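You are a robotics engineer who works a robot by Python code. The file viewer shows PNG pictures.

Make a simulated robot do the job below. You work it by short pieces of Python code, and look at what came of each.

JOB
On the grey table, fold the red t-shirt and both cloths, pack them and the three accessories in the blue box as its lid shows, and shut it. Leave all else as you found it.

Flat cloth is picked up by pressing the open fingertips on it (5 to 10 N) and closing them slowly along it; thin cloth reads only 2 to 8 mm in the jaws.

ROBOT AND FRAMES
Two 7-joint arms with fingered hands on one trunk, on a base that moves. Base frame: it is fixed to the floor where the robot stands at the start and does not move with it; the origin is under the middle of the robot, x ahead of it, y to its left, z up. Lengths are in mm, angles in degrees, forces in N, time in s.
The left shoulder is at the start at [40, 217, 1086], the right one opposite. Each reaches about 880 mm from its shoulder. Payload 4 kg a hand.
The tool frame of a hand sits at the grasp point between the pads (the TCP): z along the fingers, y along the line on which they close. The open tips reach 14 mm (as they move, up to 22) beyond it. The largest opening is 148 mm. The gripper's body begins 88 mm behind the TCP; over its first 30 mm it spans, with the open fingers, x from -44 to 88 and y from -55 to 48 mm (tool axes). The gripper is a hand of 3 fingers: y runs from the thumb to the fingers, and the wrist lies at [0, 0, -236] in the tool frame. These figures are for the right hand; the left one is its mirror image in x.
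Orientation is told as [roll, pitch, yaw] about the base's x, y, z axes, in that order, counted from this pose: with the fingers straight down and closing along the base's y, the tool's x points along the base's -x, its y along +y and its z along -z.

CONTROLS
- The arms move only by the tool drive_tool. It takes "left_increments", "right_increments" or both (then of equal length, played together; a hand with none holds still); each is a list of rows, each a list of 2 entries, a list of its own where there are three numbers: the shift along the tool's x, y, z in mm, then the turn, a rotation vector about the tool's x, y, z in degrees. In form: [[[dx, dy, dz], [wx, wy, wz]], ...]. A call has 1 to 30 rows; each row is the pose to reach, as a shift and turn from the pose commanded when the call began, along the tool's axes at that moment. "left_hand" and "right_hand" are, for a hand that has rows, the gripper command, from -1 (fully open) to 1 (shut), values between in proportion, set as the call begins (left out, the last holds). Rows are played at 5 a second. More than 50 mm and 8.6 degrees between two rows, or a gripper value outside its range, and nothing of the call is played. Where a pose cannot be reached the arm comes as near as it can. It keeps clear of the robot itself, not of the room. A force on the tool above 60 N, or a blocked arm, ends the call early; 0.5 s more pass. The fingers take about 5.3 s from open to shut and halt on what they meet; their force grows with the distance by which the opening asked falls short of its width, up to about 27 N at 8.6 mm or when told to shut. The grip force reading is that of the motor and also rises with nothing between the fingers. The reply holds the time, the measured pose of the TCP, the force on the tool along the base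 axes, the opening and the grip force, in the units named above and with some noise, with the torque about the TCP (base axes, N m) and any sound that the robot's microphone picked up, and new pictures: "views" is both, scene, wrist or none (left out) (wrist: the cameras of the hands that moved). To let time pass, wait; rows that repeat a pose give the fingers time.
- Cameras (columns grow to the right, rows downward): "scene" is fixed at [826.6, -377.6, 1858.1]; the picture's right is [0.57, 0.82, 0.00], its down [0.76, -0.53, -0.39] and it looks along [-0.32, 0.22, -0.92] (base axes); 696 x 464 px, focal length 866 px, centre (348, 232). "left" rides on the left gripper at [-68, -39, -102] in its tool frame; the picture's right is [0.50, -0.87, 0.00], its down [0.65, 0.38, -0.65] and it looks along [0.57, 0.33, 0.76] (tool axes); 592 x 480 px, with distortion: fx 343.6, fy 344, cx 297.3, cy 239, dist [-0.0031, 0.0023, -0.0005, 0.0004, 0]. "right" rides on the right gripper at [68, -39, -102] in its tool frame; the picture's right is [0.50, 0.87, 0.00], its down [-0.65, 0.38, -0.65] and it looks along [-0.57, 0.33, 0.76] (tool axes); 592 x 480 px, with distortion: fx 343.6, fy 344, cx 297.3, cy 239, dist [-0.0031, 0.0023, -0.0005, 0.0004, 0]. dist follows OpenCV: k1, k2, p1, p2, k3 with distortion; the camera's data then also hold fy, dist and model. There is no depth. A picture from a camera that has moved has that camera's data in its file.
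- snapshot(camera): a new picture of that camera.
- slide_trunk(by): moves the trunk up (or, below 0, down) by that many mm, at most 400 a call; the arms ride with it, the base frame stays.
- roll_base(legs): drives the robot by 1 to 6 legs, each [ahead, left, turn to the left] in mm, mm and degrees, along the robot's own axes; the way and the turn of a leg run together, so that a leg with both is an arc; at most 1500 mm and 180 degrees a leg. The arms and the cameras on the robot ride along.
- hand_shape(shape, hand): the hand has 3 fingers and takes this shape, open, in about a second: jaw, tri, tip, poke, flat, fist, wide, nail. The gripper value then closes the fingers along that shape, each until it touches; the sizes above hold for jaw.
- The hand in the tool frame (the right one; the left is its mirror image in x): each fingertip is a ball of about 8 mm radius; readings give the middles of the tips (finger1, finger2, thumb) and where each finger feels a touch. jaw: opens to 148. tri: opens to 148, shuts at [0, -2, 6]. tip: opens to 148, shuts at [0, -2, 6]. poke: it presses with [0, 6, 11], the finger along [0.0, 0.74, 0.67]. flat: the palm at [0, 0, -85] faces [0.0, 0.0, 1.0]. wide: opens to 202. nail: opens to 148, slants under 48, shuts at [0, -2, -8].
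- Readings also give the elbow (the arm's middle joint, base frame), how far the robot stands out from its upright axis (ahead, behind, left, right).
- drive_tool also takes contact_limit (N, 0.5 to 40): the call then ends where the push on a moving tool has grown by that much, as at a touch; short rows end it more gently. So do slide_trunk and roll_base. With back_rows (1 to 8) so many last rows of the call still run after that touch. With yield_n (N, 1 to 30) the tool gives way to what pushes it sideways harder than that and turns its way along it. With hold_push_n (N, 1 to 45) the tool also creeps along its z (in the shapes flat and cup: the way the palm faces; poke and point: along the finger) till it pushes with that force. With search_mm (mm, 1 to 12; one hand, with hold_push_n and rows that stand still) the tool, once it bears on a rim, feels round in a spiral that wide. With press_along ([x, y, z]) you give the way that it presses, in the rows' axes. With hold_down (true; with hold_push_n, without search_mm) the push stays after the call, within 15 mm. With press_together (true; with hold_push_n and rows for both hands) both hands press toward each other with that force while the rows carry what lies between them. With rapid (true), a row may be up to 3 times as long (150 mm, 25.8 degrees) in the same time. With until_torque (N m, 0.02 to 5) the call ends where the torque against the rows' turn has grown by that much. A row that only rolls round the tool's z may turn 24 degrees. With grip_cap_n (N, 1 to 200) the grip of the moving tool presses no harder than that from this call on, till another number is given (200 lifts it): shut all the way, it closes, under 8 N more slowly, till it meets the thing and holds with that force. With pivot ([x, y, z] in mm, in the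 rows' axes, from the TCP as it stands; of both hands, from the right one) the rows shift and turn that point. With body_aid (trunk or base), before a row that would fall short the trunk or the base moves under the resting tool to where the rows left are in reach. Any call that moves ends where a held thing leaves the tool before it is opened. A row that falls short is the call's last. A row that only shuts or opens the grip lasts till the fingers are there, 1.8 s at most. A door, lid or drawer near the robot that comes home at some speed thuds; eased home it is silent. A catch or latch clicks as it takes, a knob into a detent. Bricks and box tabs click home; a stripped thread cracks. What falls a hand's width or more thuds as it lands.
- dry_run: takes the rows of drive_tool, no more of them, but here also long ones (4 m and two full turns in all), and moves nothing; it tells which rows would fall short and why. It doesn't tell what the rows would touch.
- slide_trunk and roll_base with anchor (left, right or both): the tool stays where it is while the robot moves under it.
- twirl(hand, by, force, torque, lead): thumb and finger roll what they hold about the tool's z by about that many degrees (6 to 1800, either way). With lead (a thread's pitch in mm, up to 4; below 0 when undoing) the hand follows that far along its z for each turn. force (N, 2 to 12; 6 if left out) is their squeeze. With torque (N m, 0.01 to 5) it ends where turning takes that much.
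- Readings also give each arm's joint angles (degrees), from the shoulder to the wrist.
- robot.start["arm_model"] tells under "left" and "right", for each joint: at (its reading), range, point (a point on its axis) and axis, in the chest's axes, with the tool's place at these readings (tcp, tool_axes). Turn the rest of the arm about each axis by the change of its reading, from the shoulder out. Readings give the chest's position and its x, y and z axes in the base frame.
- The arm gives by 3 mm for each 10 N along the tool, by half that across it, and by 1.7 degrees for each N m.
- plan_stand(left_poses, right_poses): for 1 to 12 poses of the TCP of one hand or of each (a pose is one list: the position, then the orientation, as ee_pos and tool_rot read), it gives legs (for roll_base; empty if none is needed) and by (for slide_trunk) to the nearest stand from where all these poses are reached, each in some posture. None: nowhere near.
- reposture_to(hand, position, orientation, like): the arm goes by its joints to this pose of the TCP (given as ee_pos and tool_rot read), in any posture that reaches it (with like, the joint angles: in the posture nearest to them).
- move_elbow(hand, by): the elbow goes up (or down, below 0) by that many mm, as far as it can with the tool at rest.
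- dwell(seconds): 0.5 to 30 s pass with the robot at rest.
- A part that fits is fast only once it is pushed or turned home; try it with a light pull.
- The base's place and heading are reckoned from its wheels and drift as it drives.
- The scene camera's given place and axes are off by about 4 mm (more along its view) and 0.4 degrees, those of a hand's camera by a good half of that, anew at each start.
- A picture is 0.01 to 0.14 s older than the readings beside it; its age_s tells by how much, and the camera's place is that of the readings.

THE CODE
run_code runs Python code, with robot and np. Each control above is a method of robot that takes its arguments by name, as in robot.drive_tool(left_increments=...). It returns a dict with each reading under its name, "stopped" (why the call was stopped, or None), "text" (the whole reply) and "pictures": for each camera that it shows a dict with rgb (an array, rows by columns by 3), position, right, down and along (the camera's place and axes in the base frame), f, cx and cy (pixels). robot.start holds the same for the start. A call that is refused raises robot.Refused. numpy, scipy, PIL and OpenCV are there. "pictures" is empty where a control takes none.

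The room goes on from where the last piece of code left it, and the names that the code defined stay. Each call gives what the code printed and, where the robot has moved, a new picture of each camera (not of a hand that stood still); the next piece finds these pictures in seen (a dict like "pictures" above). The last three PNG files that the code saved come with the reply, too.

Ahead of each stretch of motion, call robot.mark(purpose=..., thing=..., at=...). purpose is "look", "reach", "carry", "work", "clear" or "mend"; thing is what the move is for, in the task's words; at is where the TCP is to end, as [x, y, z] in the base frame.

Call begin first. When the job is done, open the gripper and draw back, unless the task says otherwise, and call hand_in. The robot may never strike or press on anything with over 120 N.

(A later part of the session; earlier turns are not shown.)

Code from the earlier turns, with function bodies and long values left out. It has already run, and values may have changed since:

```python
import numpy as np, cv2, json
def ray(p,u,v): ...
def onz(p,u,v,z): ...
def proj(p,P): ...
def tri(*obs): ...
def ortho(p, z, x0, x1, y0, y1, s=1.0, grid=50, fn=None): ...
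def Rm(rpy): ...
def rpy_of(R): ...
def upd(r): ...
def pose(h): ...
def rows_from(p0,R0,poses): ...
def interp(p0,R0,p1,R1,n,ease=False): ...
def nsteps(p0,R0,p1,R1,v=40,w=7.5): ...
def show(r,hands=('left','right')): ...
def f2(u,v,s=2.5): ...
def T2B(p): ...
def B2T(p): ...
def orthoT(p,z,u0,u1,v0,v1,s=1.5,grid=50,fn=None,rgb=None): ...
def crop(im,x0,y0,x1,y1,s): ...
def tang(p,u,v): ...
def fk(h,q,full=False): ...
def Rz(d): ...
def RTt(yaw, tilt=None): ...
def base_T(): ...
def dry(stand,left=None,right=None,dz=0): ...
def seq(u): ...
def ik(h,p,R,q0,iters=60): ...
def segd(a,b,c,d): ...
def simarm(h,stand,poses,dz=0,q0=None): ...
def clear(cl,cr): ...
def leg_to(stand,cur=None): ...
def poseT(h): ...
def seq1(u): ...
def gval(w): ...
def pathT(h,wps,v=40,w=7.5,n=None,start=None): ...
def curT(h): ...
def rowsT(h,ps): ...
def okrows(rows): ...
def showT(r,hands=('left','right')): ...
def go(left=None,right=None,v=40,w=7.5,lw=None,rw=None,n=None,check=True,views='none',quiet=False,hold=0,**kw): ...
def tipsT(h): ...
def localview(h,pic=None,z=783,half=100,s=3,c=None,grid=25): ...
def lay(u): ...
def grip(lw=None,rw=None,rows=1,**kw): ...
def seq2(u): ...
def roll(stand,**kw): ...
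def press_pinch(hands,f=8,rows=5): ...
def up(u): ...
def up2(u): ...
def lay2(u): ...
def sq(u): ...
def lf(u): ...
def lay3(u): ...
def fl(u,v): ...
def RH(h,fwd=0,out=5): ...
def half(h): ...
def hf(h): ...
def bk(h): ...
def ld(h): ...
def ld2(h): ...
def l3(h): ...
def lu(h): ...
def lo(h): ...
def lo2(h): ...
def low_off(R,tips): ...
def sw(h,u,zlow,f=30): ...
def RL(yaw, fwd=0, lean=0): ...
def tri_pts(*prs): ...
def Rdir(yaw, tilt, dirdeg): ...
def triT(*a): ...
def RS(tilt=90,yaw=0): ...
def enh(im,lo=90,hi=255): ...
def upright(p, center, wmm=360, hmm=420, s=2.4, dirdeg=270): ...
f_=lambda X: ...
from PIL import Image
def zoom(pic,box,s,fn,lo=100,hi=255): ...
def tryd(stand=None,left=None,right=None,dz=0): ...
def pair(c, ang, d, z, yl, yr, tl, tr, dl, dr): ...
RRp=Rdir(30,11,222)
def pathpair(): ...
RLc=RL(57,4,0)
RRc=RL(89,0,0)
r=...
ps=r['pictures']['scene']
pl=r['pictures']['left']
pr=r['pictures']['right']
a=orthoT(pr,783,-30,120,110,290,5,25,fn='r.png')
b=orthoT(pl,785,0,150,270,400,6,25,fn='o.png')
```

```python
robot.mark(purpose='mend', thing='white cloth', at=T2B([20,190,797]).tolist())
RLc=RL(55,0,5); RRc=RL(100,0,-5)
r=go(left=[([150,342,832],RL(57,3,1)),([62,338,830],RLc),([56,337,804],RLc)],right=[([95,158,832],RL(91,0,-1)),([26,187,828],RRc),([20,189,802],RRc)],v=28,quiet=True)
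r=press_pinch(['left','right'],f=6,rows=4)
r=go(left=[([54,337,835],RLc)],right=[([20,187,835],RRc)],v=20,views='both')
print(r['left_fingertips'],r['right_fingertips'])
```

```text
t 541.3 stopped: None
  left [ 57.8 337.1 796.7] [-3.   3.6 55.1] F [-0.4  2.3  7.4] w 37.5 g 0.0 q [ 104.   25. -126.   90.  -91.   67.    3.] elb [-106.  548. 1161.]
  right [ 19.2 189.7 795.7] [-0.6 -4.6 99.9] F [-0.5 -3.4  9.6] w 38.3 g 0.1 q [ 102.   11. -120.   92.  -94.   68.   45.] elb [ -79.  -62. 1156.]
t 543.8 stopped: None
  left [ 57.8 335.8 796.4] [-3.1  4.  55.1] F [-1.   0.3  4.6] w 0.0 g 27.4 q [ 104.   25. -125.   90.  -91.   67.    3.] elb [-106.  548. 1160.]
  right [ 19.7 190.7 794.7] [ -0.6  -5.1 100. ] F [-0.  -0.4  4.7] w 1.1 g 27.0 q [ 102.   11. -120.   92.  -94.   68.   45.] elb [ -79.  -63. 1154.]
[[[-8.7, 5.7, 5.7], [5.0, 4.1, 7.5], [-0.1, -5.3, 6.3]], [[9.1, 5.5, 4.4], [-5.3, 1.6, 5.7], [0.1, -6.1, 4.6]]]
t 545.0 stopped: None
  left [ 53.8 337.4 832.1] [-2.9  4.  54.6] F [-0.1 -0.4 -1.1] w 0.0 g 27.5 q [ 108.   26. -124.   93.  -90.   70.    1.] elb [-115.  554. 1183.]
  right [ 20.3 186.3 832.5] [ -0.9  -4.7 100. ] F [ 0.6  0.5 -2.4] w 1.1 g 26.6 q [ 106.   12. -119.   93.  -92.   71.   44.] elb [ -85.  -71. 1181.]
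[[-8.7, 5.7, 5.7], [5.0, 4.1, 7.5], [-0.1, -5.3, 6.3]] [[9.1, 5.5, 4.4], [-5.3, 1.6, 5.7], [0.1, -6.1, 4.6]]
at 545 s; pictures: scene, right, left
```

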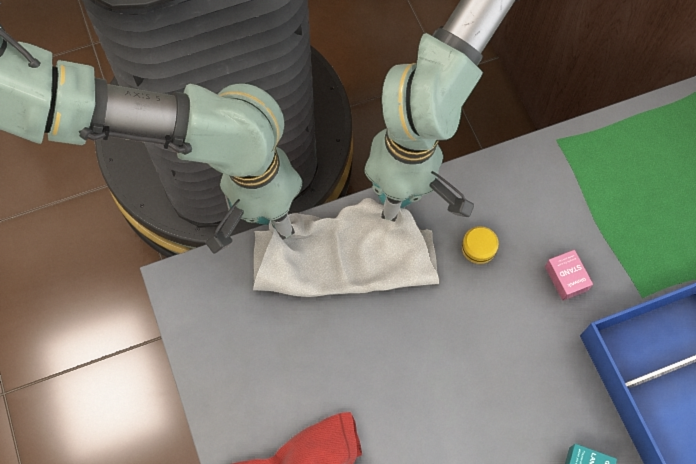

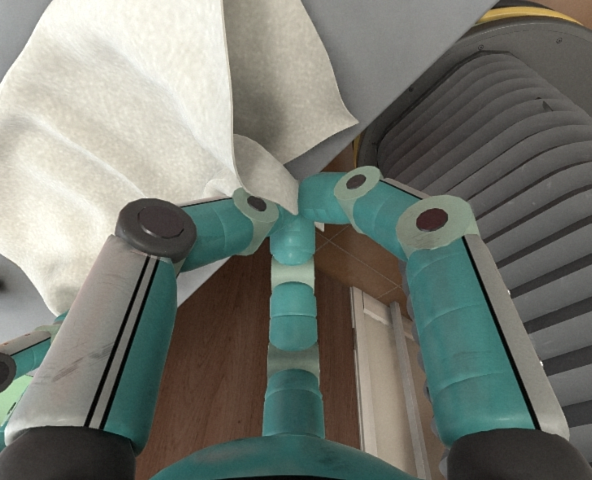

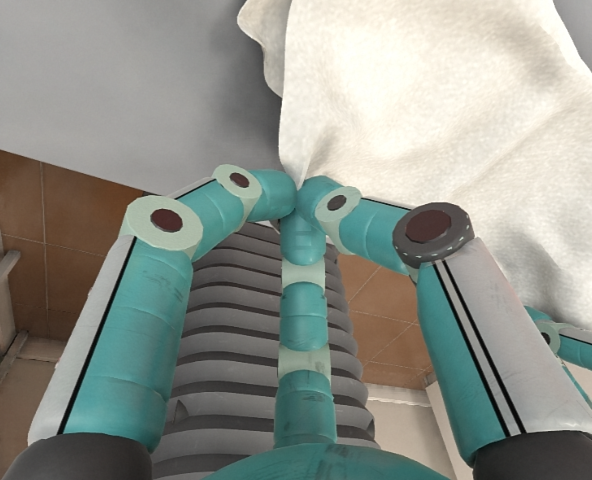

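```python
ps=r['pictures']['scene']; pl=r['pictures']['left']; pr=r['pictures']['right']
im=orthoT(ps,785,-20,220,90,420,3.5,25,fn='s.png')
a=orthoT(pl,785,-20,200,290,420,4,25); b=orthoT(pr,783,-20,200,90,240,4,25)
Image.fromarray(np.hstack([a,b])).save('o.png')
print(B2T(onz(pr,358,122,783)), B2T(onz(pl,237,22,790)))
```

```text
[ 11.2 159.4 783. ] [ 96.8 376.6 790. ]
at 545 s; pictures: s.png, o.png
```

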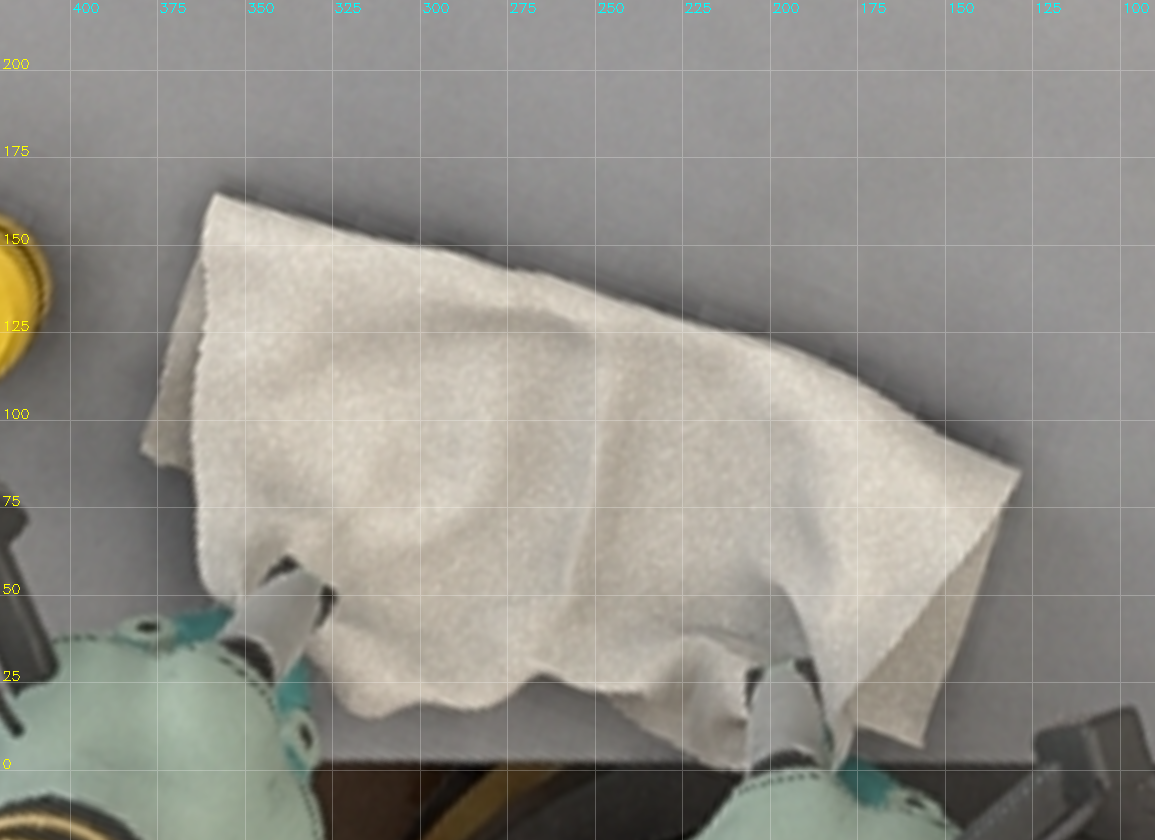

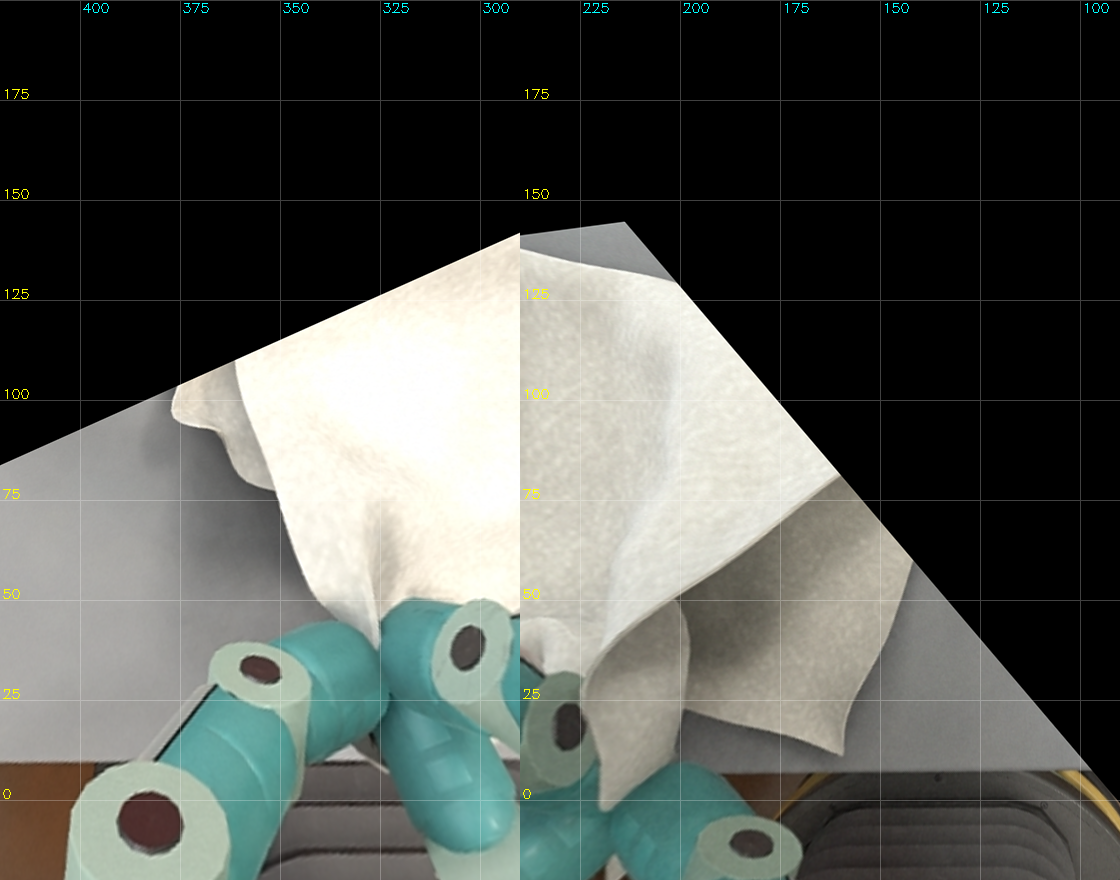

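```python
n_=np.array([np.cos(np.radians(-19)),np.sin(np.radians(-19))])
TR=np.array([27,169.]); TL=np.array([91,365.])
def PP(T,s,z): return list(T+n_*s)+[z]
robot.mark(purpose='work', thing='white cloth', at=T2B(PP(TR,100,885)).tolist())
RLc2=RL(55,0,3); RRc2=RL(95,0,-3)
r=go(left=[(PP(TL,15,862),RLc2),(PP(TL,60,884),RLc2),(PP(TL,105,885),RL(55,4,3))],right=[(PP(TR,25,862),RRc2),(PP(TR,65,884),RRc2),(PP(TR,105,885),RRc2)],v=18,views='both')
ps=r['pictures']['scene']; pl=r['pictures']['left']; pr=r['pictures']['right']
im=orthoT(ps,785,-20,220,90,420,3.5,25,fn='s.png')
a=orthoT(pl,785,-20,220,260,420,4,25); b=orthoT(pr,783,-20,220,90,260,4,25)
Image.fromarray(np.hstack([a,b])).save('o.png')
```

```text
t 547.5 stopped: None
  left [189.4 328.2 882.3] [-4.8  0.6 54.6] F [-1.4 -4.3 -1.1] w 0.0 g 27.1 q [ 104.   10. -123.   48.  -83.   87.  -31.] elb [ -84.  456. 1165.]
  right [126.1 134.8 883.1] [-0.3 -3.1 95. ] F [ 1.8  4.4 -1.9] w 1.1 g 27.6 q [ 107.   10. -120.   66.  -85.   85.   17.] elb [ -85.  -58. 1186.]
at 547 s; pictures: scene, right, left, s.png, o.png
```

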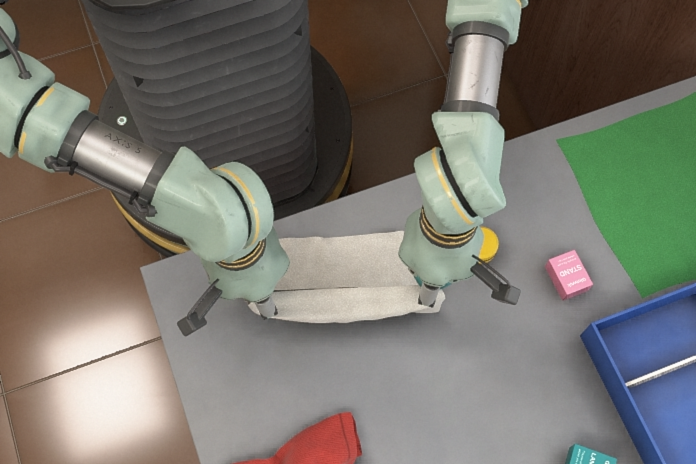

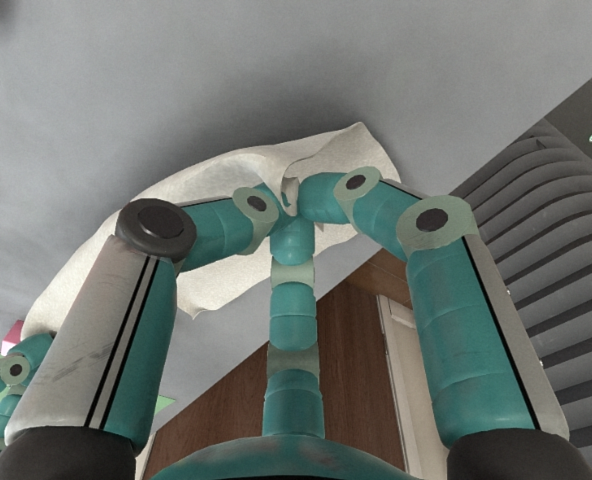

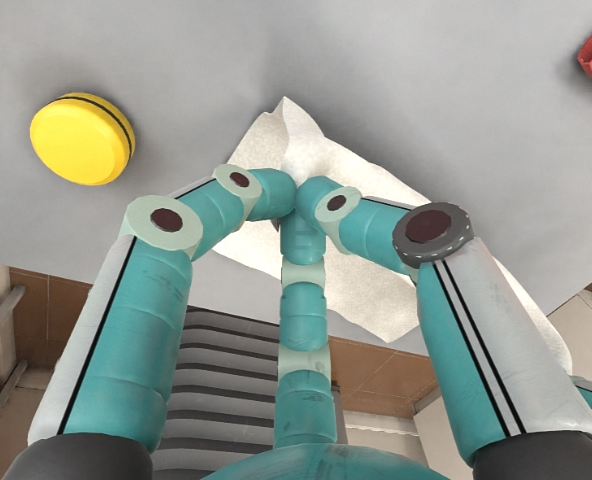

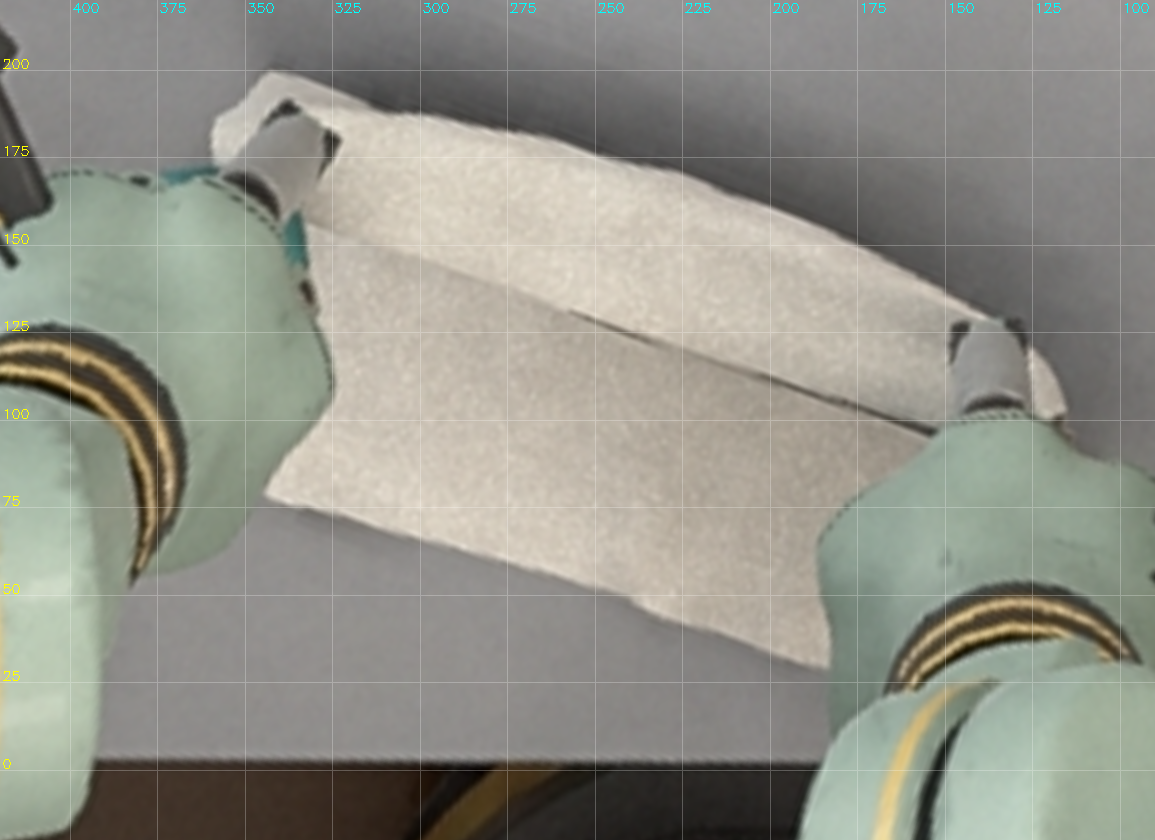

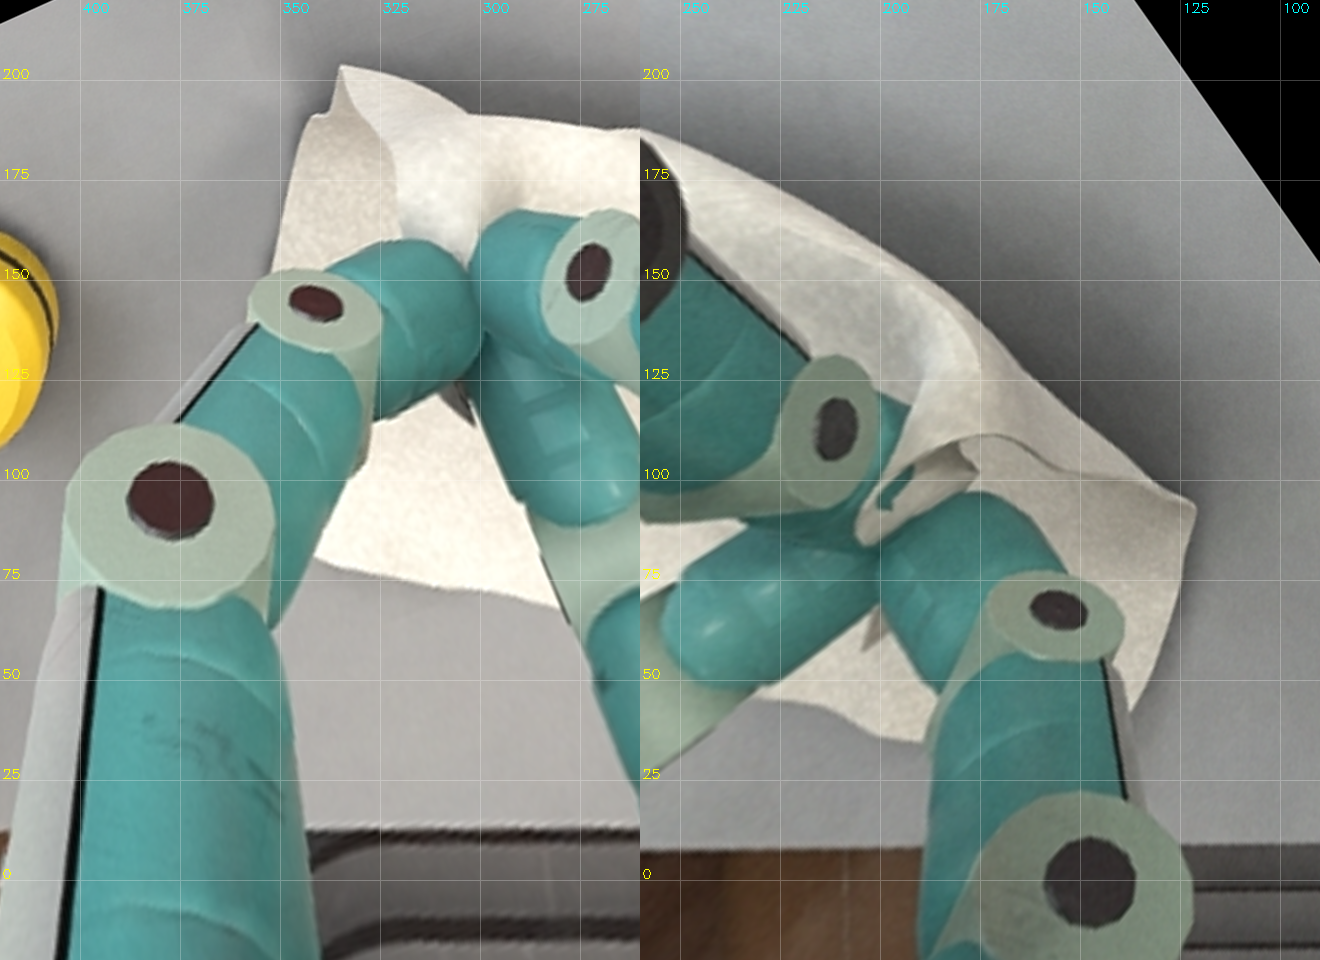

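```python
n_=np.array([np.cos(np.radians(-17)),np.sin(np.radians(-17))])
TR=np.array([45,178.]); TL=np.array([102,366.])
robot.mark(purpose='work', thing='white cloth', at=T2B(PP(TR,0,808)).tolist())
r=go(left=[(PP(TL,62,876),RLc2),(PP(TL,32,857),RLc2),(PP(TL,12,832),RLc2),(PP(TL,4,815),RLc2)],right=[(PP(TR,62,876),RRc2),(PP(TR,32,857),RRc2),(PP(TR,12,832),RRc2),(PP(TR,4,815),RRc2)],v=14,views='both')
ps=r['pictures']['scene']; pl=r['pictures']['left']; pr=r['pictures']['right']
im=orthoT(ps,785,-20,220,90,420,3.5,25,fn='s.png')
a=orthoT(pl,785,-20,220,260,420,4,25); b=orthoT(pr,783,-20,220,90,260,4,25)
Image.fromarray(np.hstack([a,b])).save('o.png')
```

```text
t 549.9 stopped: None
  left [105.5 365.5 812.3] [-1.8  2.4 54.6] F [-0.3 -0.9 -0.4] w 0.0 g 27.0 q [ 104.   24. -125.   77.  -88.   74.  -12.] elb [-102.  539. 1158.]
  right [ 48.4 176.8 812.5] [-0.3 -2.8 94.9] F [ 1.4  0.3 -1.7] w 1.1 g 26.9 q [ 104.   11. -120.   86.  -92.   73.   42.] elb [ -80.  -60. 1163.]
at 550 s; pictures: scene, right, left, s.png, o.png
```

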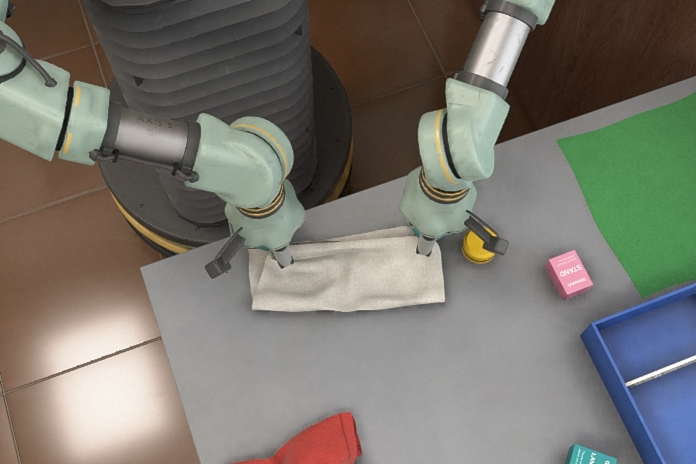

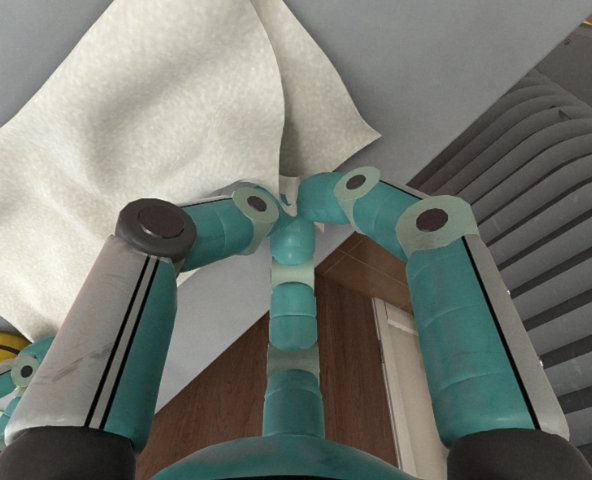

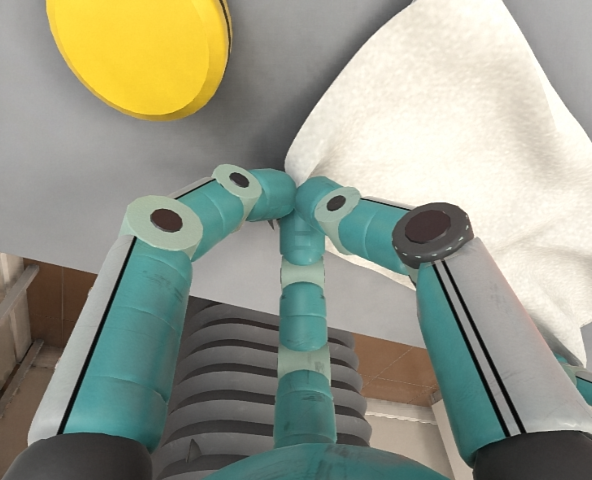

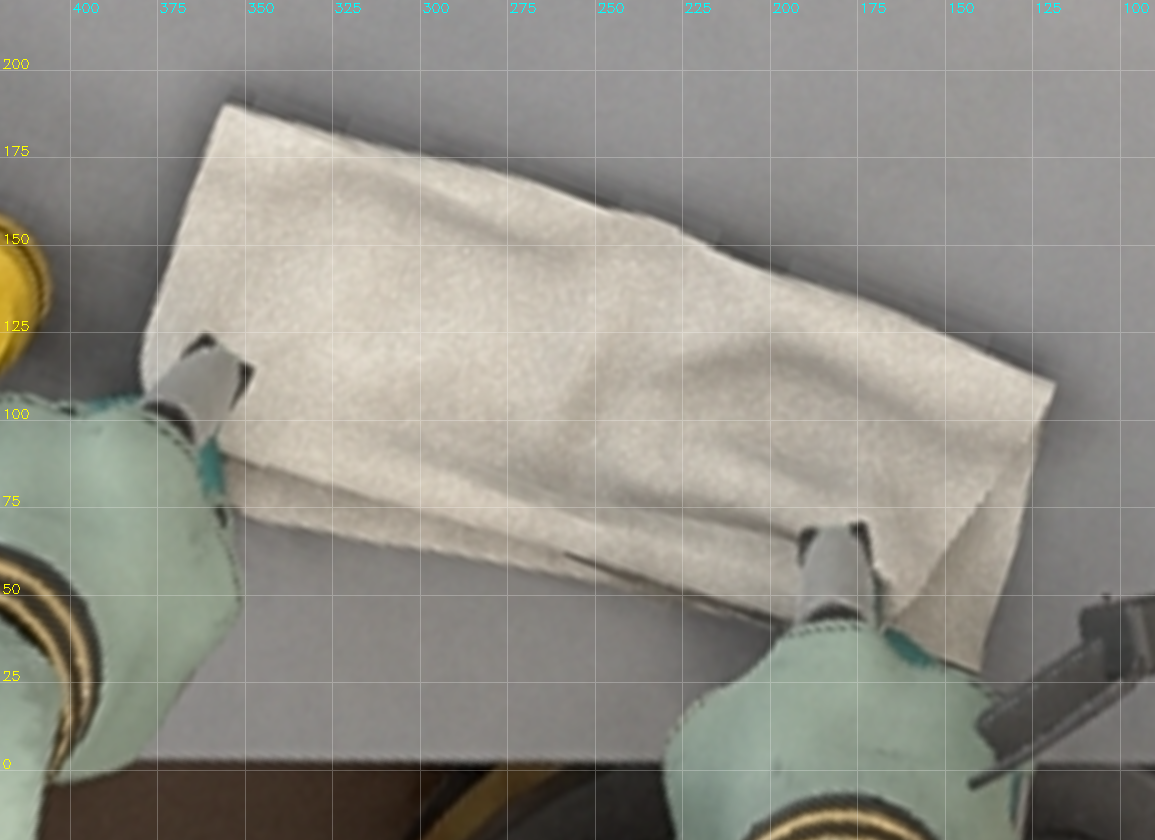

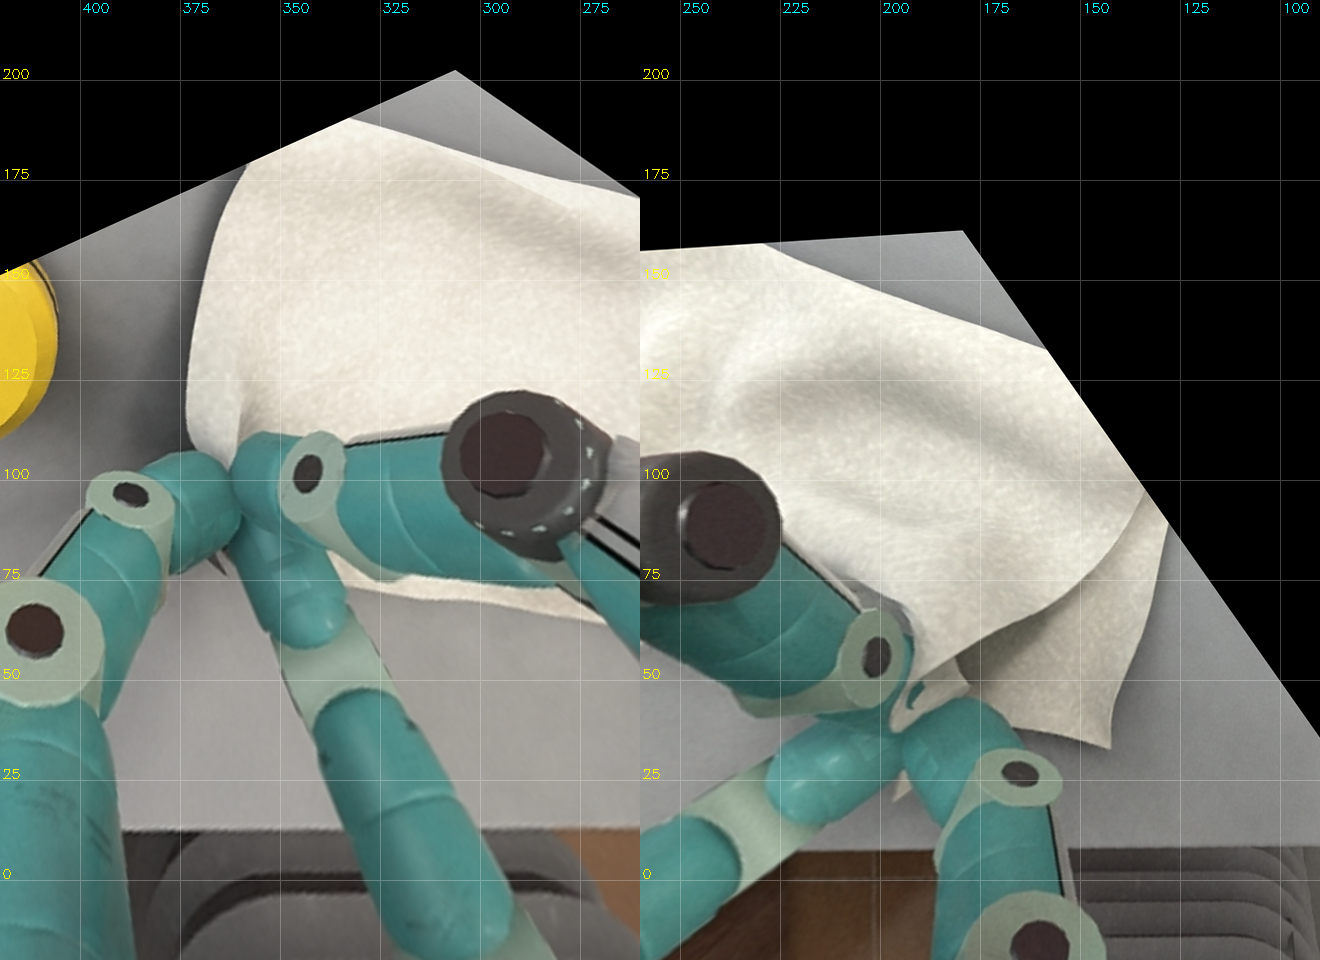

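```python
r=go(left=[([90,355,808],RLc2)],right=[([50,161,808],RRc2)],v=8,quiet=True)
robot.mark(purpose='clear', thing='white cloth', at=T2B([40,150,860]).tolist())
r=grip(lw=42,rw=42,rows=2)
r=go(left=[([86,358,830],RLc2),([80,368,865],RLc2)],right=[([46,158,830],RRc2),([35,150,865],RRc2)],v=22,views='both')
ps=r['pictures']['scene']; pl=r['pictures']['left']; pr=r['pictures']['right']
im=orthoT(ps,785,-20,220,90,420,3.5,25,fn='s.png')
a=orthoT(pl,785,-20,220,240,420,4,25); b=orthoT(pr,783,-20,220,90,280,4,25)
Image.fromarray(np.hstack([a,b])).save('o.png')
```

```text
t 552.2 stopped: None
  left [ 89.8 355.6 805.1] [-1.8  2.4 54.6] F [ 0.7 -0.8 -0.7] w 43.2 g 0.1 q [ 104.   24. -126.   82.  -89.   71.   -7.] elb [-103.  539. 1161.]
  right [ 49.9 160.6 805.5] [-0.3 -2.9 94.9] F [ 0.8  0.2 -1.9] w 42.7 g 0.0 q [ 103.   13. -121.   87.  -93.   72.   42.] elb [ -81.  -73. 1160.]
t 553.6 stopped: None
  left [ 79.5 368.  862.1] [-1.7  2.4 54.6] F [ 0.1 -0.6 -1.2] w 42.9 g 0.0 q [ 111.   26. -126.   86.  -87.   76.   -9.] elb [-120.  556. 1198.]
  right [ 34.9 149.6 861.8] [-0.3 -2.9 94.9] F [ 1.4 -0.4 -2.1] w 42.7 g 0.1 q [ 110.   16. -119.   92.  -91.   76.   42.] elb [ -95.  -93. 1200.]
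at 554 s; pictures: scene, right, left, s.png, o.png
```

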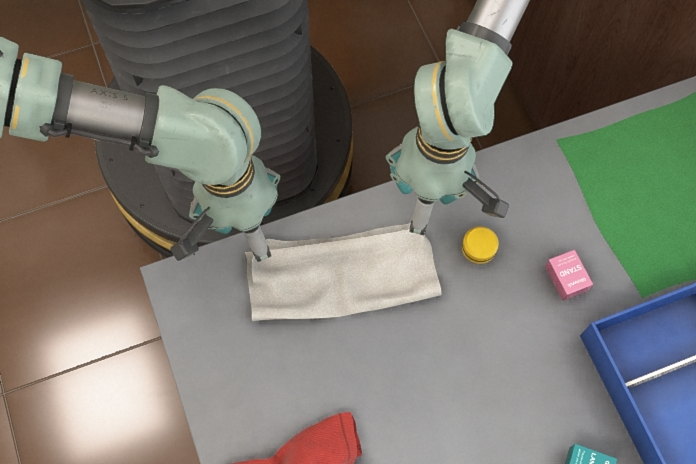

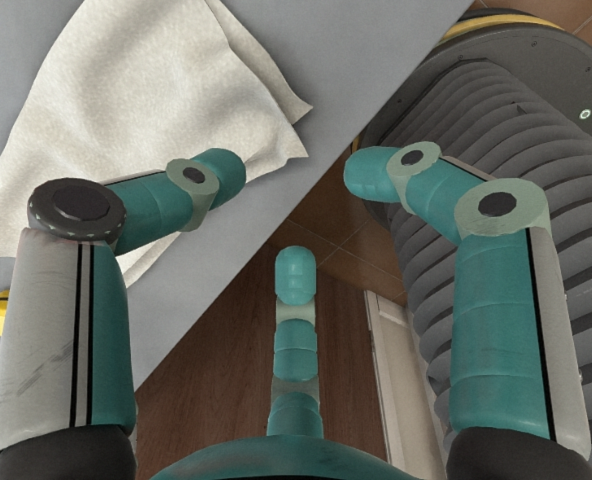

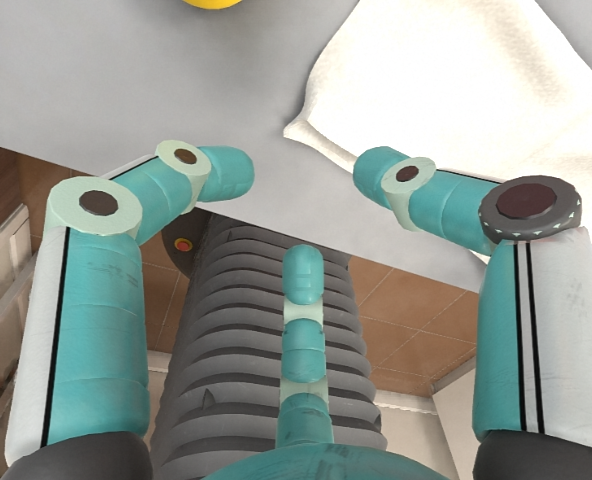

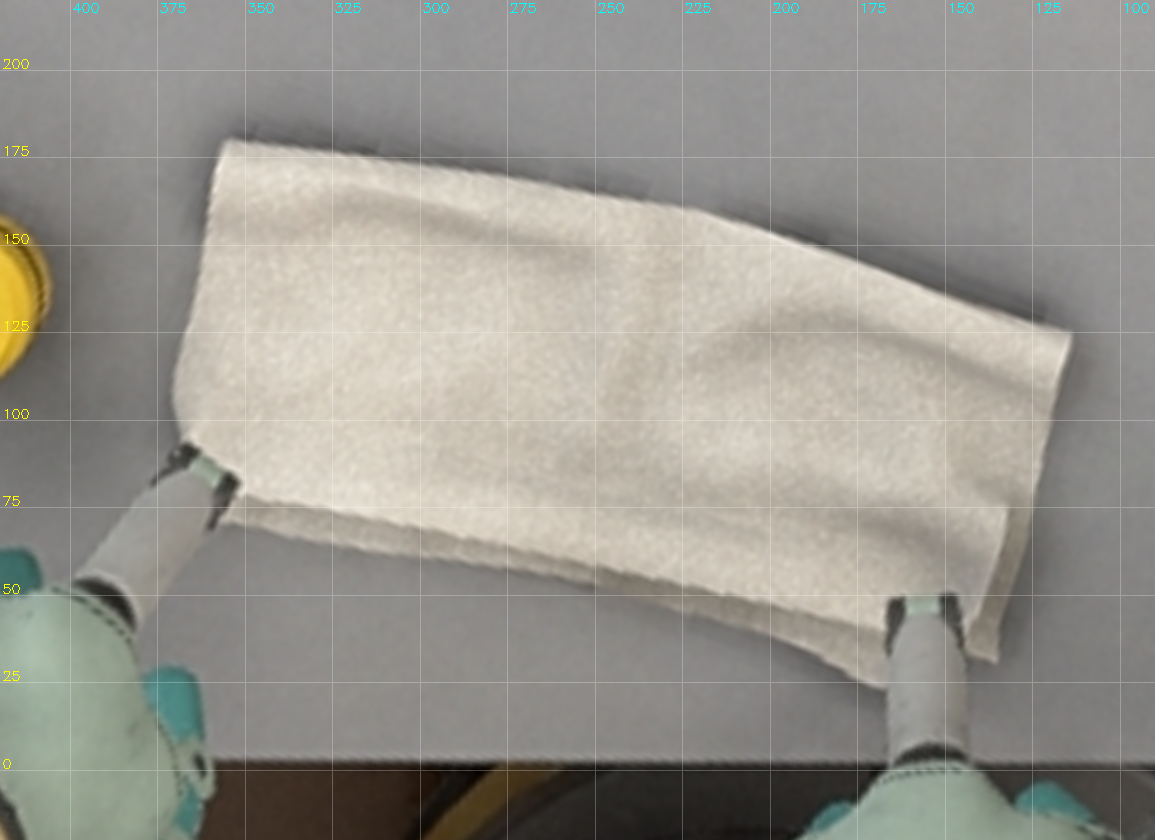

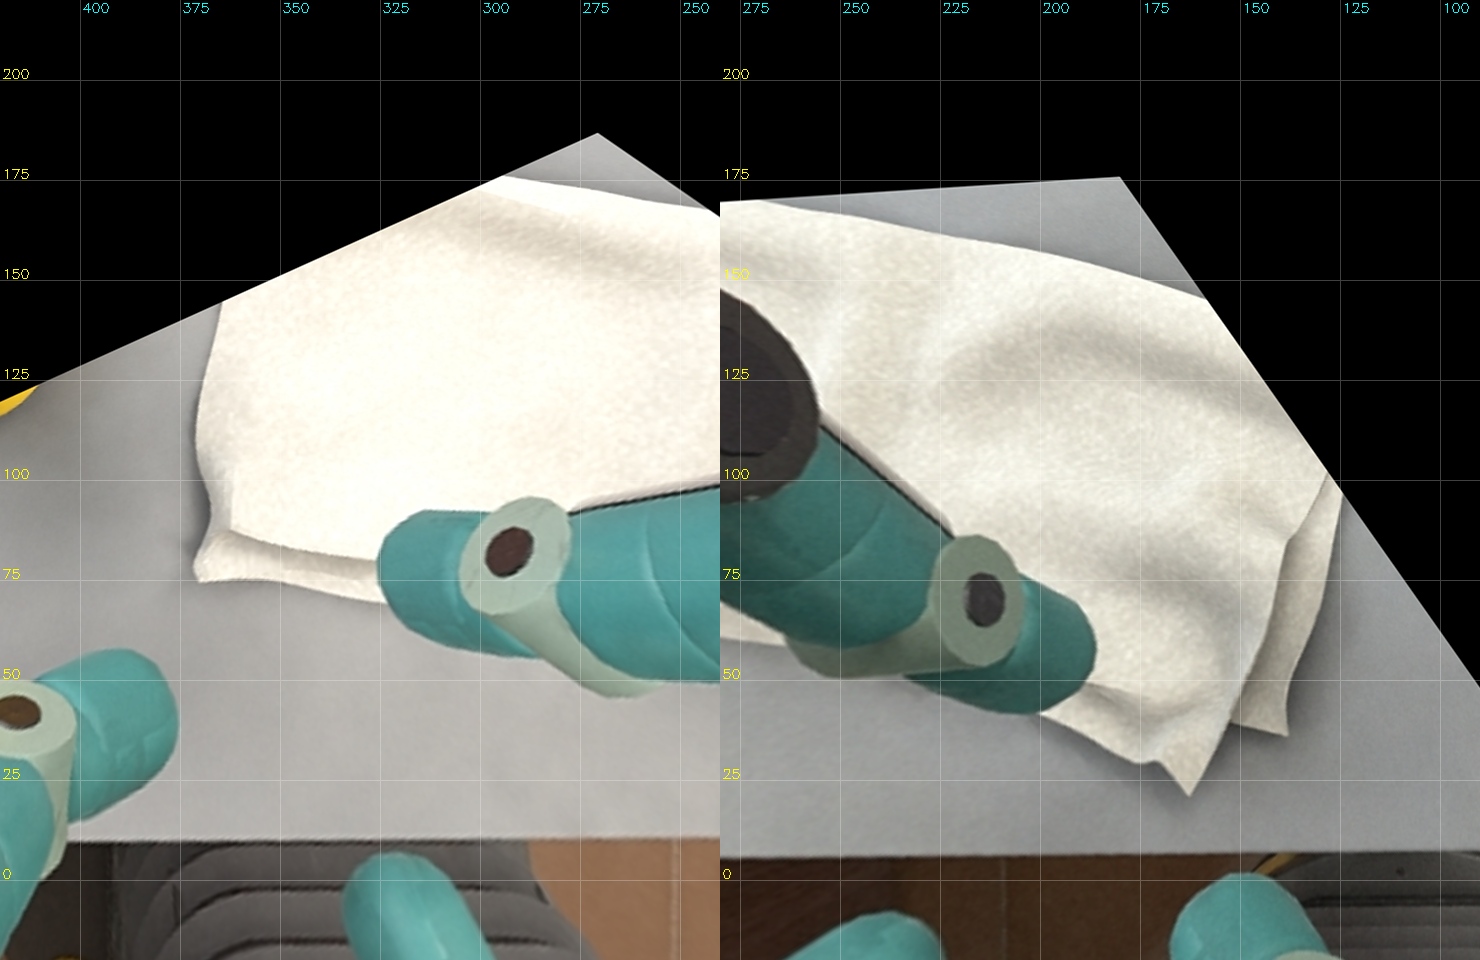

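```python
robot.mark(purpose='reach', thing='white cloth', at=T2B([77,251,797]).tolist())
RR0=RL(78,2,-2)
r=go(left=[([140,375,860],RL(66,2,10)),([165,360,850],RL(78,4,14))],right=[([66,225,845],RR0),([77,251,822],RR0)],lw=38,rw=37,v=28,views='wrist')
pr=r['pictures']['right']
b=localview('right',pr,z=786,half=100,s=5); Image.fromarray(b).save('o.png')
```

```text
t 555.9 stopped: None
  left [164.6 360.5 847.1] [-6.7 12.8 76.4] F [ 0.  -0.1 -0.2] w 37.3 g 0.0 q [ 101.   23. -119.   62.  -79.   75.   -6.] elb [ -99.  536. 1146.]
  right [ 77.  251.4 819.7] [-1.7 -2.6 78.2] F [ 0.3 -0.  -1.8] w 37.5 g 0.0 q [ 102.   -2. -120.   70.  -89.   76.   55.] elb [ -78.   19. 1155.]
at 556 s; pictures: scene, right, left, o.png
```

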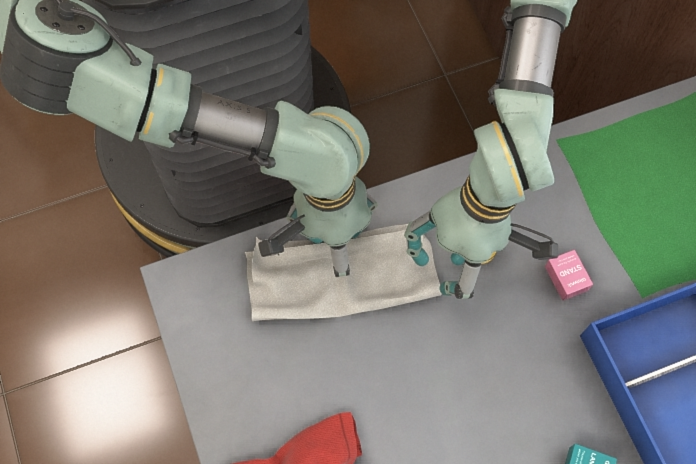

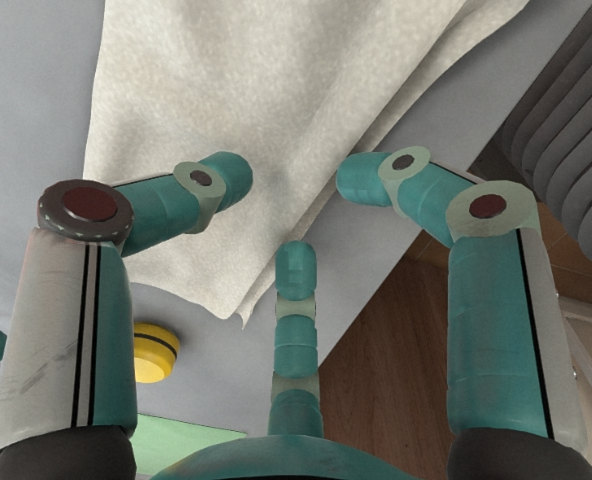

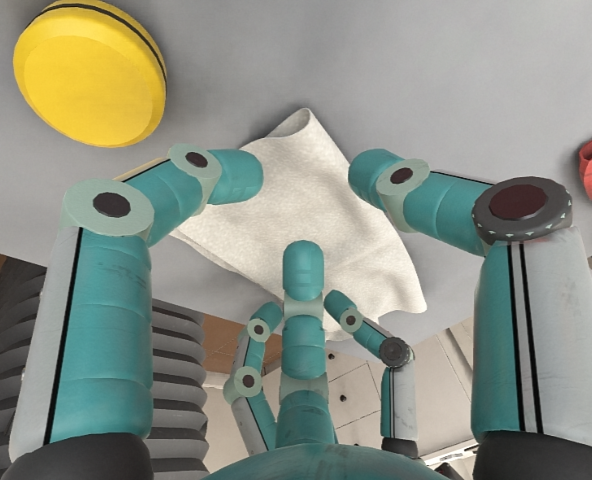

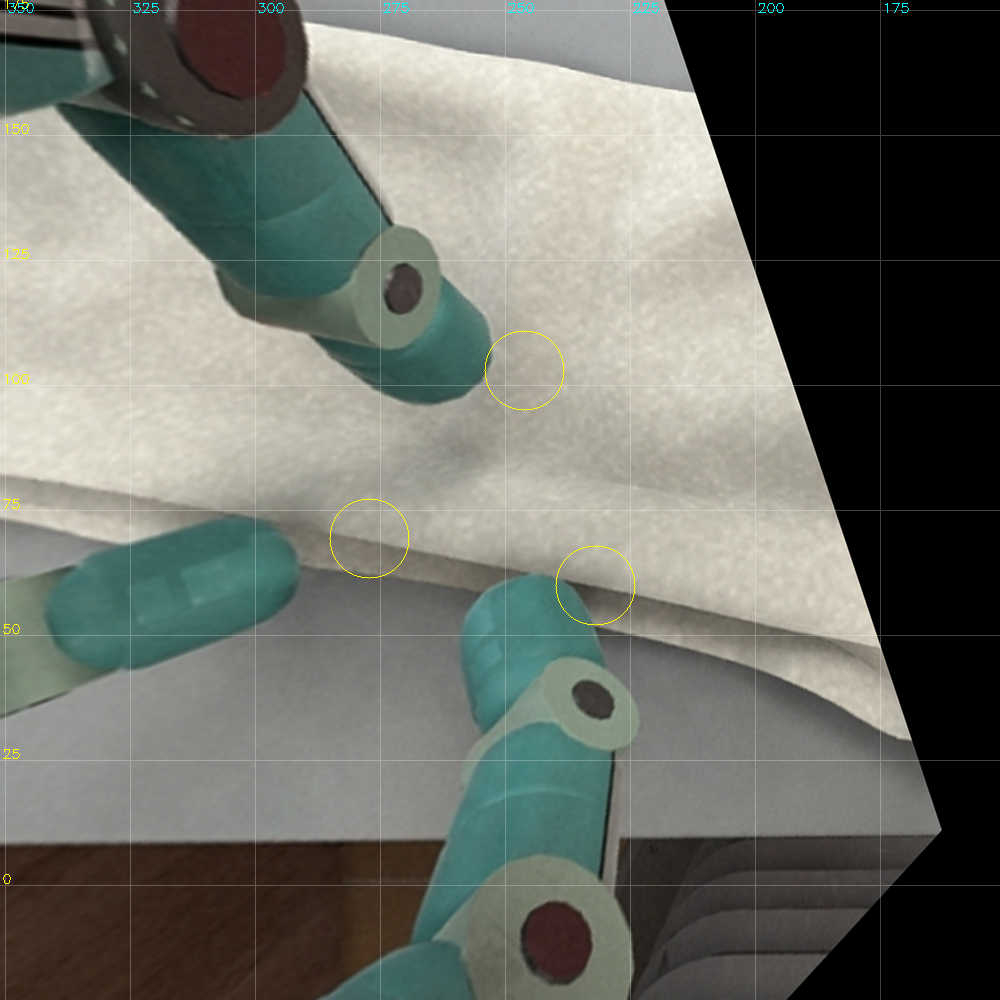

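```python
RR0=RL(78,0,0)
r=go(right=[([82,250,816],RR0)],rw=32,v=10,hold=1,quiet=True)
r=go(right=[([82,250,803],RR0)],v=15,quiet=True)
robot.mark(purpose='work', thing='white cloth', at=T2B([82,250,797]).tolist())
r=press_pinch(['right'],f=8,rows=4)
r=go(right=[([84,250,812],RL(78,8,-8)),([86,249,818],RL(78,17,-17))],v=12,views='both')
print(r['right_fingertips'])
ps=r['pictures']['scene']; pr=r['pictures']['right']
im=orthoT(ps,785,-20,220,90,420,3.5,25,fn='s.png')
```

```text
t 559.2 stopped: None
  right [ 82.2 250.7 794.9] [-0.3 -0.3 78.1] F [ 0.8 -0.2 10.7] w 33.5 g 0.0 q [  99.   -5. -121.   62.  -88.   78.   50.] elb [ -78.   37. 1132.]
t 561.7 stopped: None
  right [ 83.2 250.8 795.4] [-0.4 -0.3 78.2] F [ 1.9 -0.3  8.7] w 2.2 g 26.8 q [  99.   -4. -121.   63.  -88.   78.   50.] elb [ -78.   37. 1133.]
[[[9.2, 5.6, 5.4], [-6.3, 3.9, 6.2], [-0.9, -8.5, 4.6]]]
t 563.0 stopped: None
  right [ 85.2 247.9 813.6] [-13.9 -19.4  82.8] F [ 0.9  0.  -3.9] w 2.2 g 27.1 q [ 101.   10. -119.   91. -108.   51.   82.] elb [ -77.  -57. 1151.]
[[8.0, 6.1, 4.4], [-4.9, 2.6, 5.0], [0.0, -6.8, 5.6]]
at 563 s; pictures: scene, right, s.png
```

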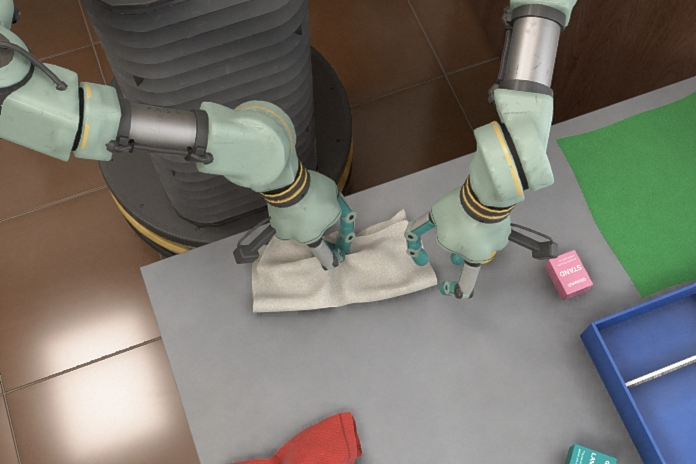

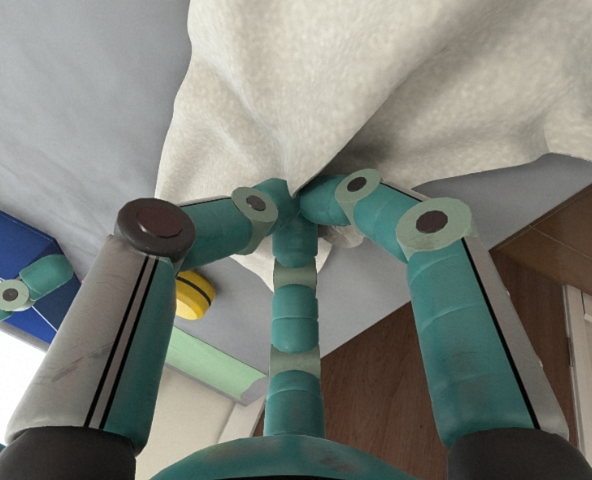

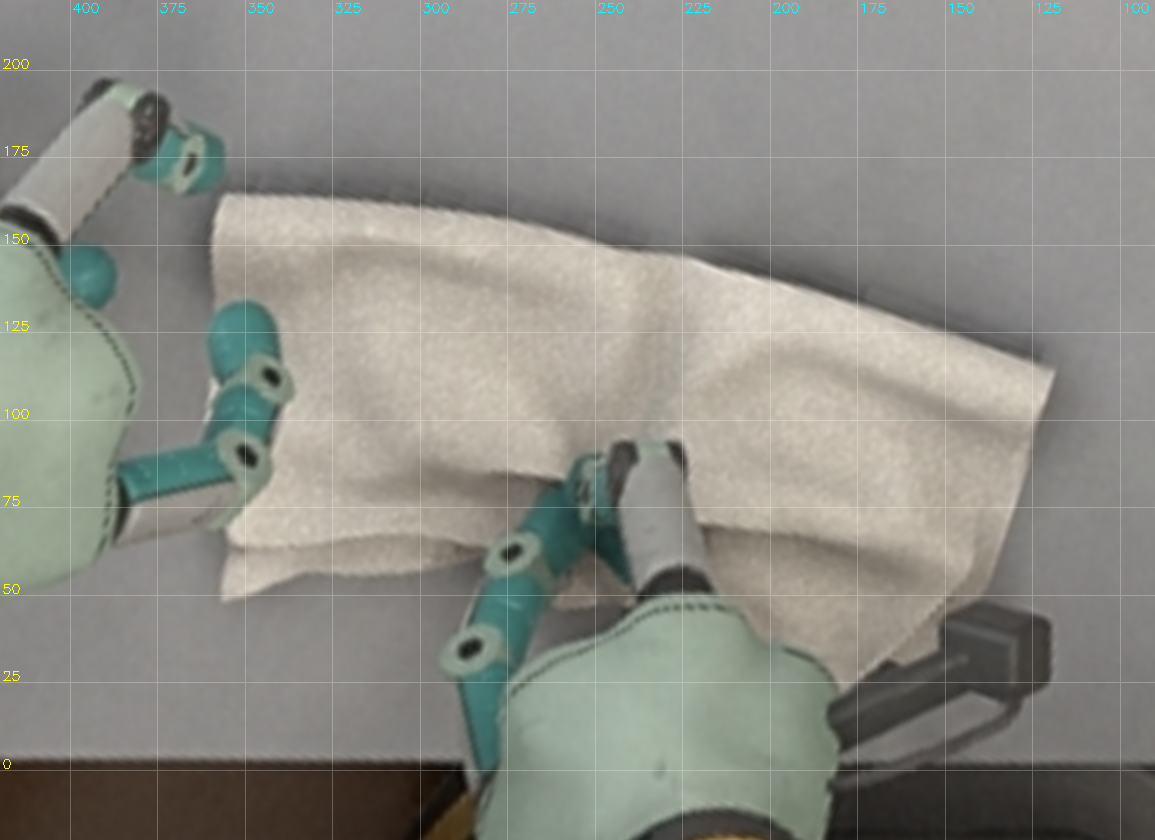

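```python
RL0=RL(78,0,3); RR1=RL(78,28,-20)
L=[([152,270,835],RL(78,1,6)),([145,241,822],RL0),([145,241,797],RL0)]
R=[([86,249,814],RR1),([86,249,812],RR1),([90,248,808],RR1)]
print(tryd(left=L,right=R))
robot.mark(purpose='reach', thing='white cloth', at=T2B([145,241,797]).tolist())
r=go(left=L[:2],right=R[:2],lw=30,v=25,views='wrist')
pl=r['pictures']['left']
b=localview('left',pl,z=790,half=100,s=5); Image.fromarray(b).save('o.png')
```

```text
every row is in reach
t 564.7 stopped: stopped in row 6 (right hand): the held thing left the tool; the commanded pose is now the measured one
  left [143.6 240.5 819.3] [-0.3  3.  77.8] F [-0.  -0.2 -0.5] w 30.8 g 0.1 q [ 100.    4. -123.   54.  -83.   81.    6.] elb [ -76.  413. 1137.]
  right [ 85.8 249.  812.3] [-25.3 -23.1  88.2] F [ 1.1  0.2 -3.5] w 1.1 g 25.1 q [ 101.   12. -121.  100. -134.   49.  103.] elb [ -78.  -70. 1146.]
at 565 s; pictures: scene, right, left, o.png
```

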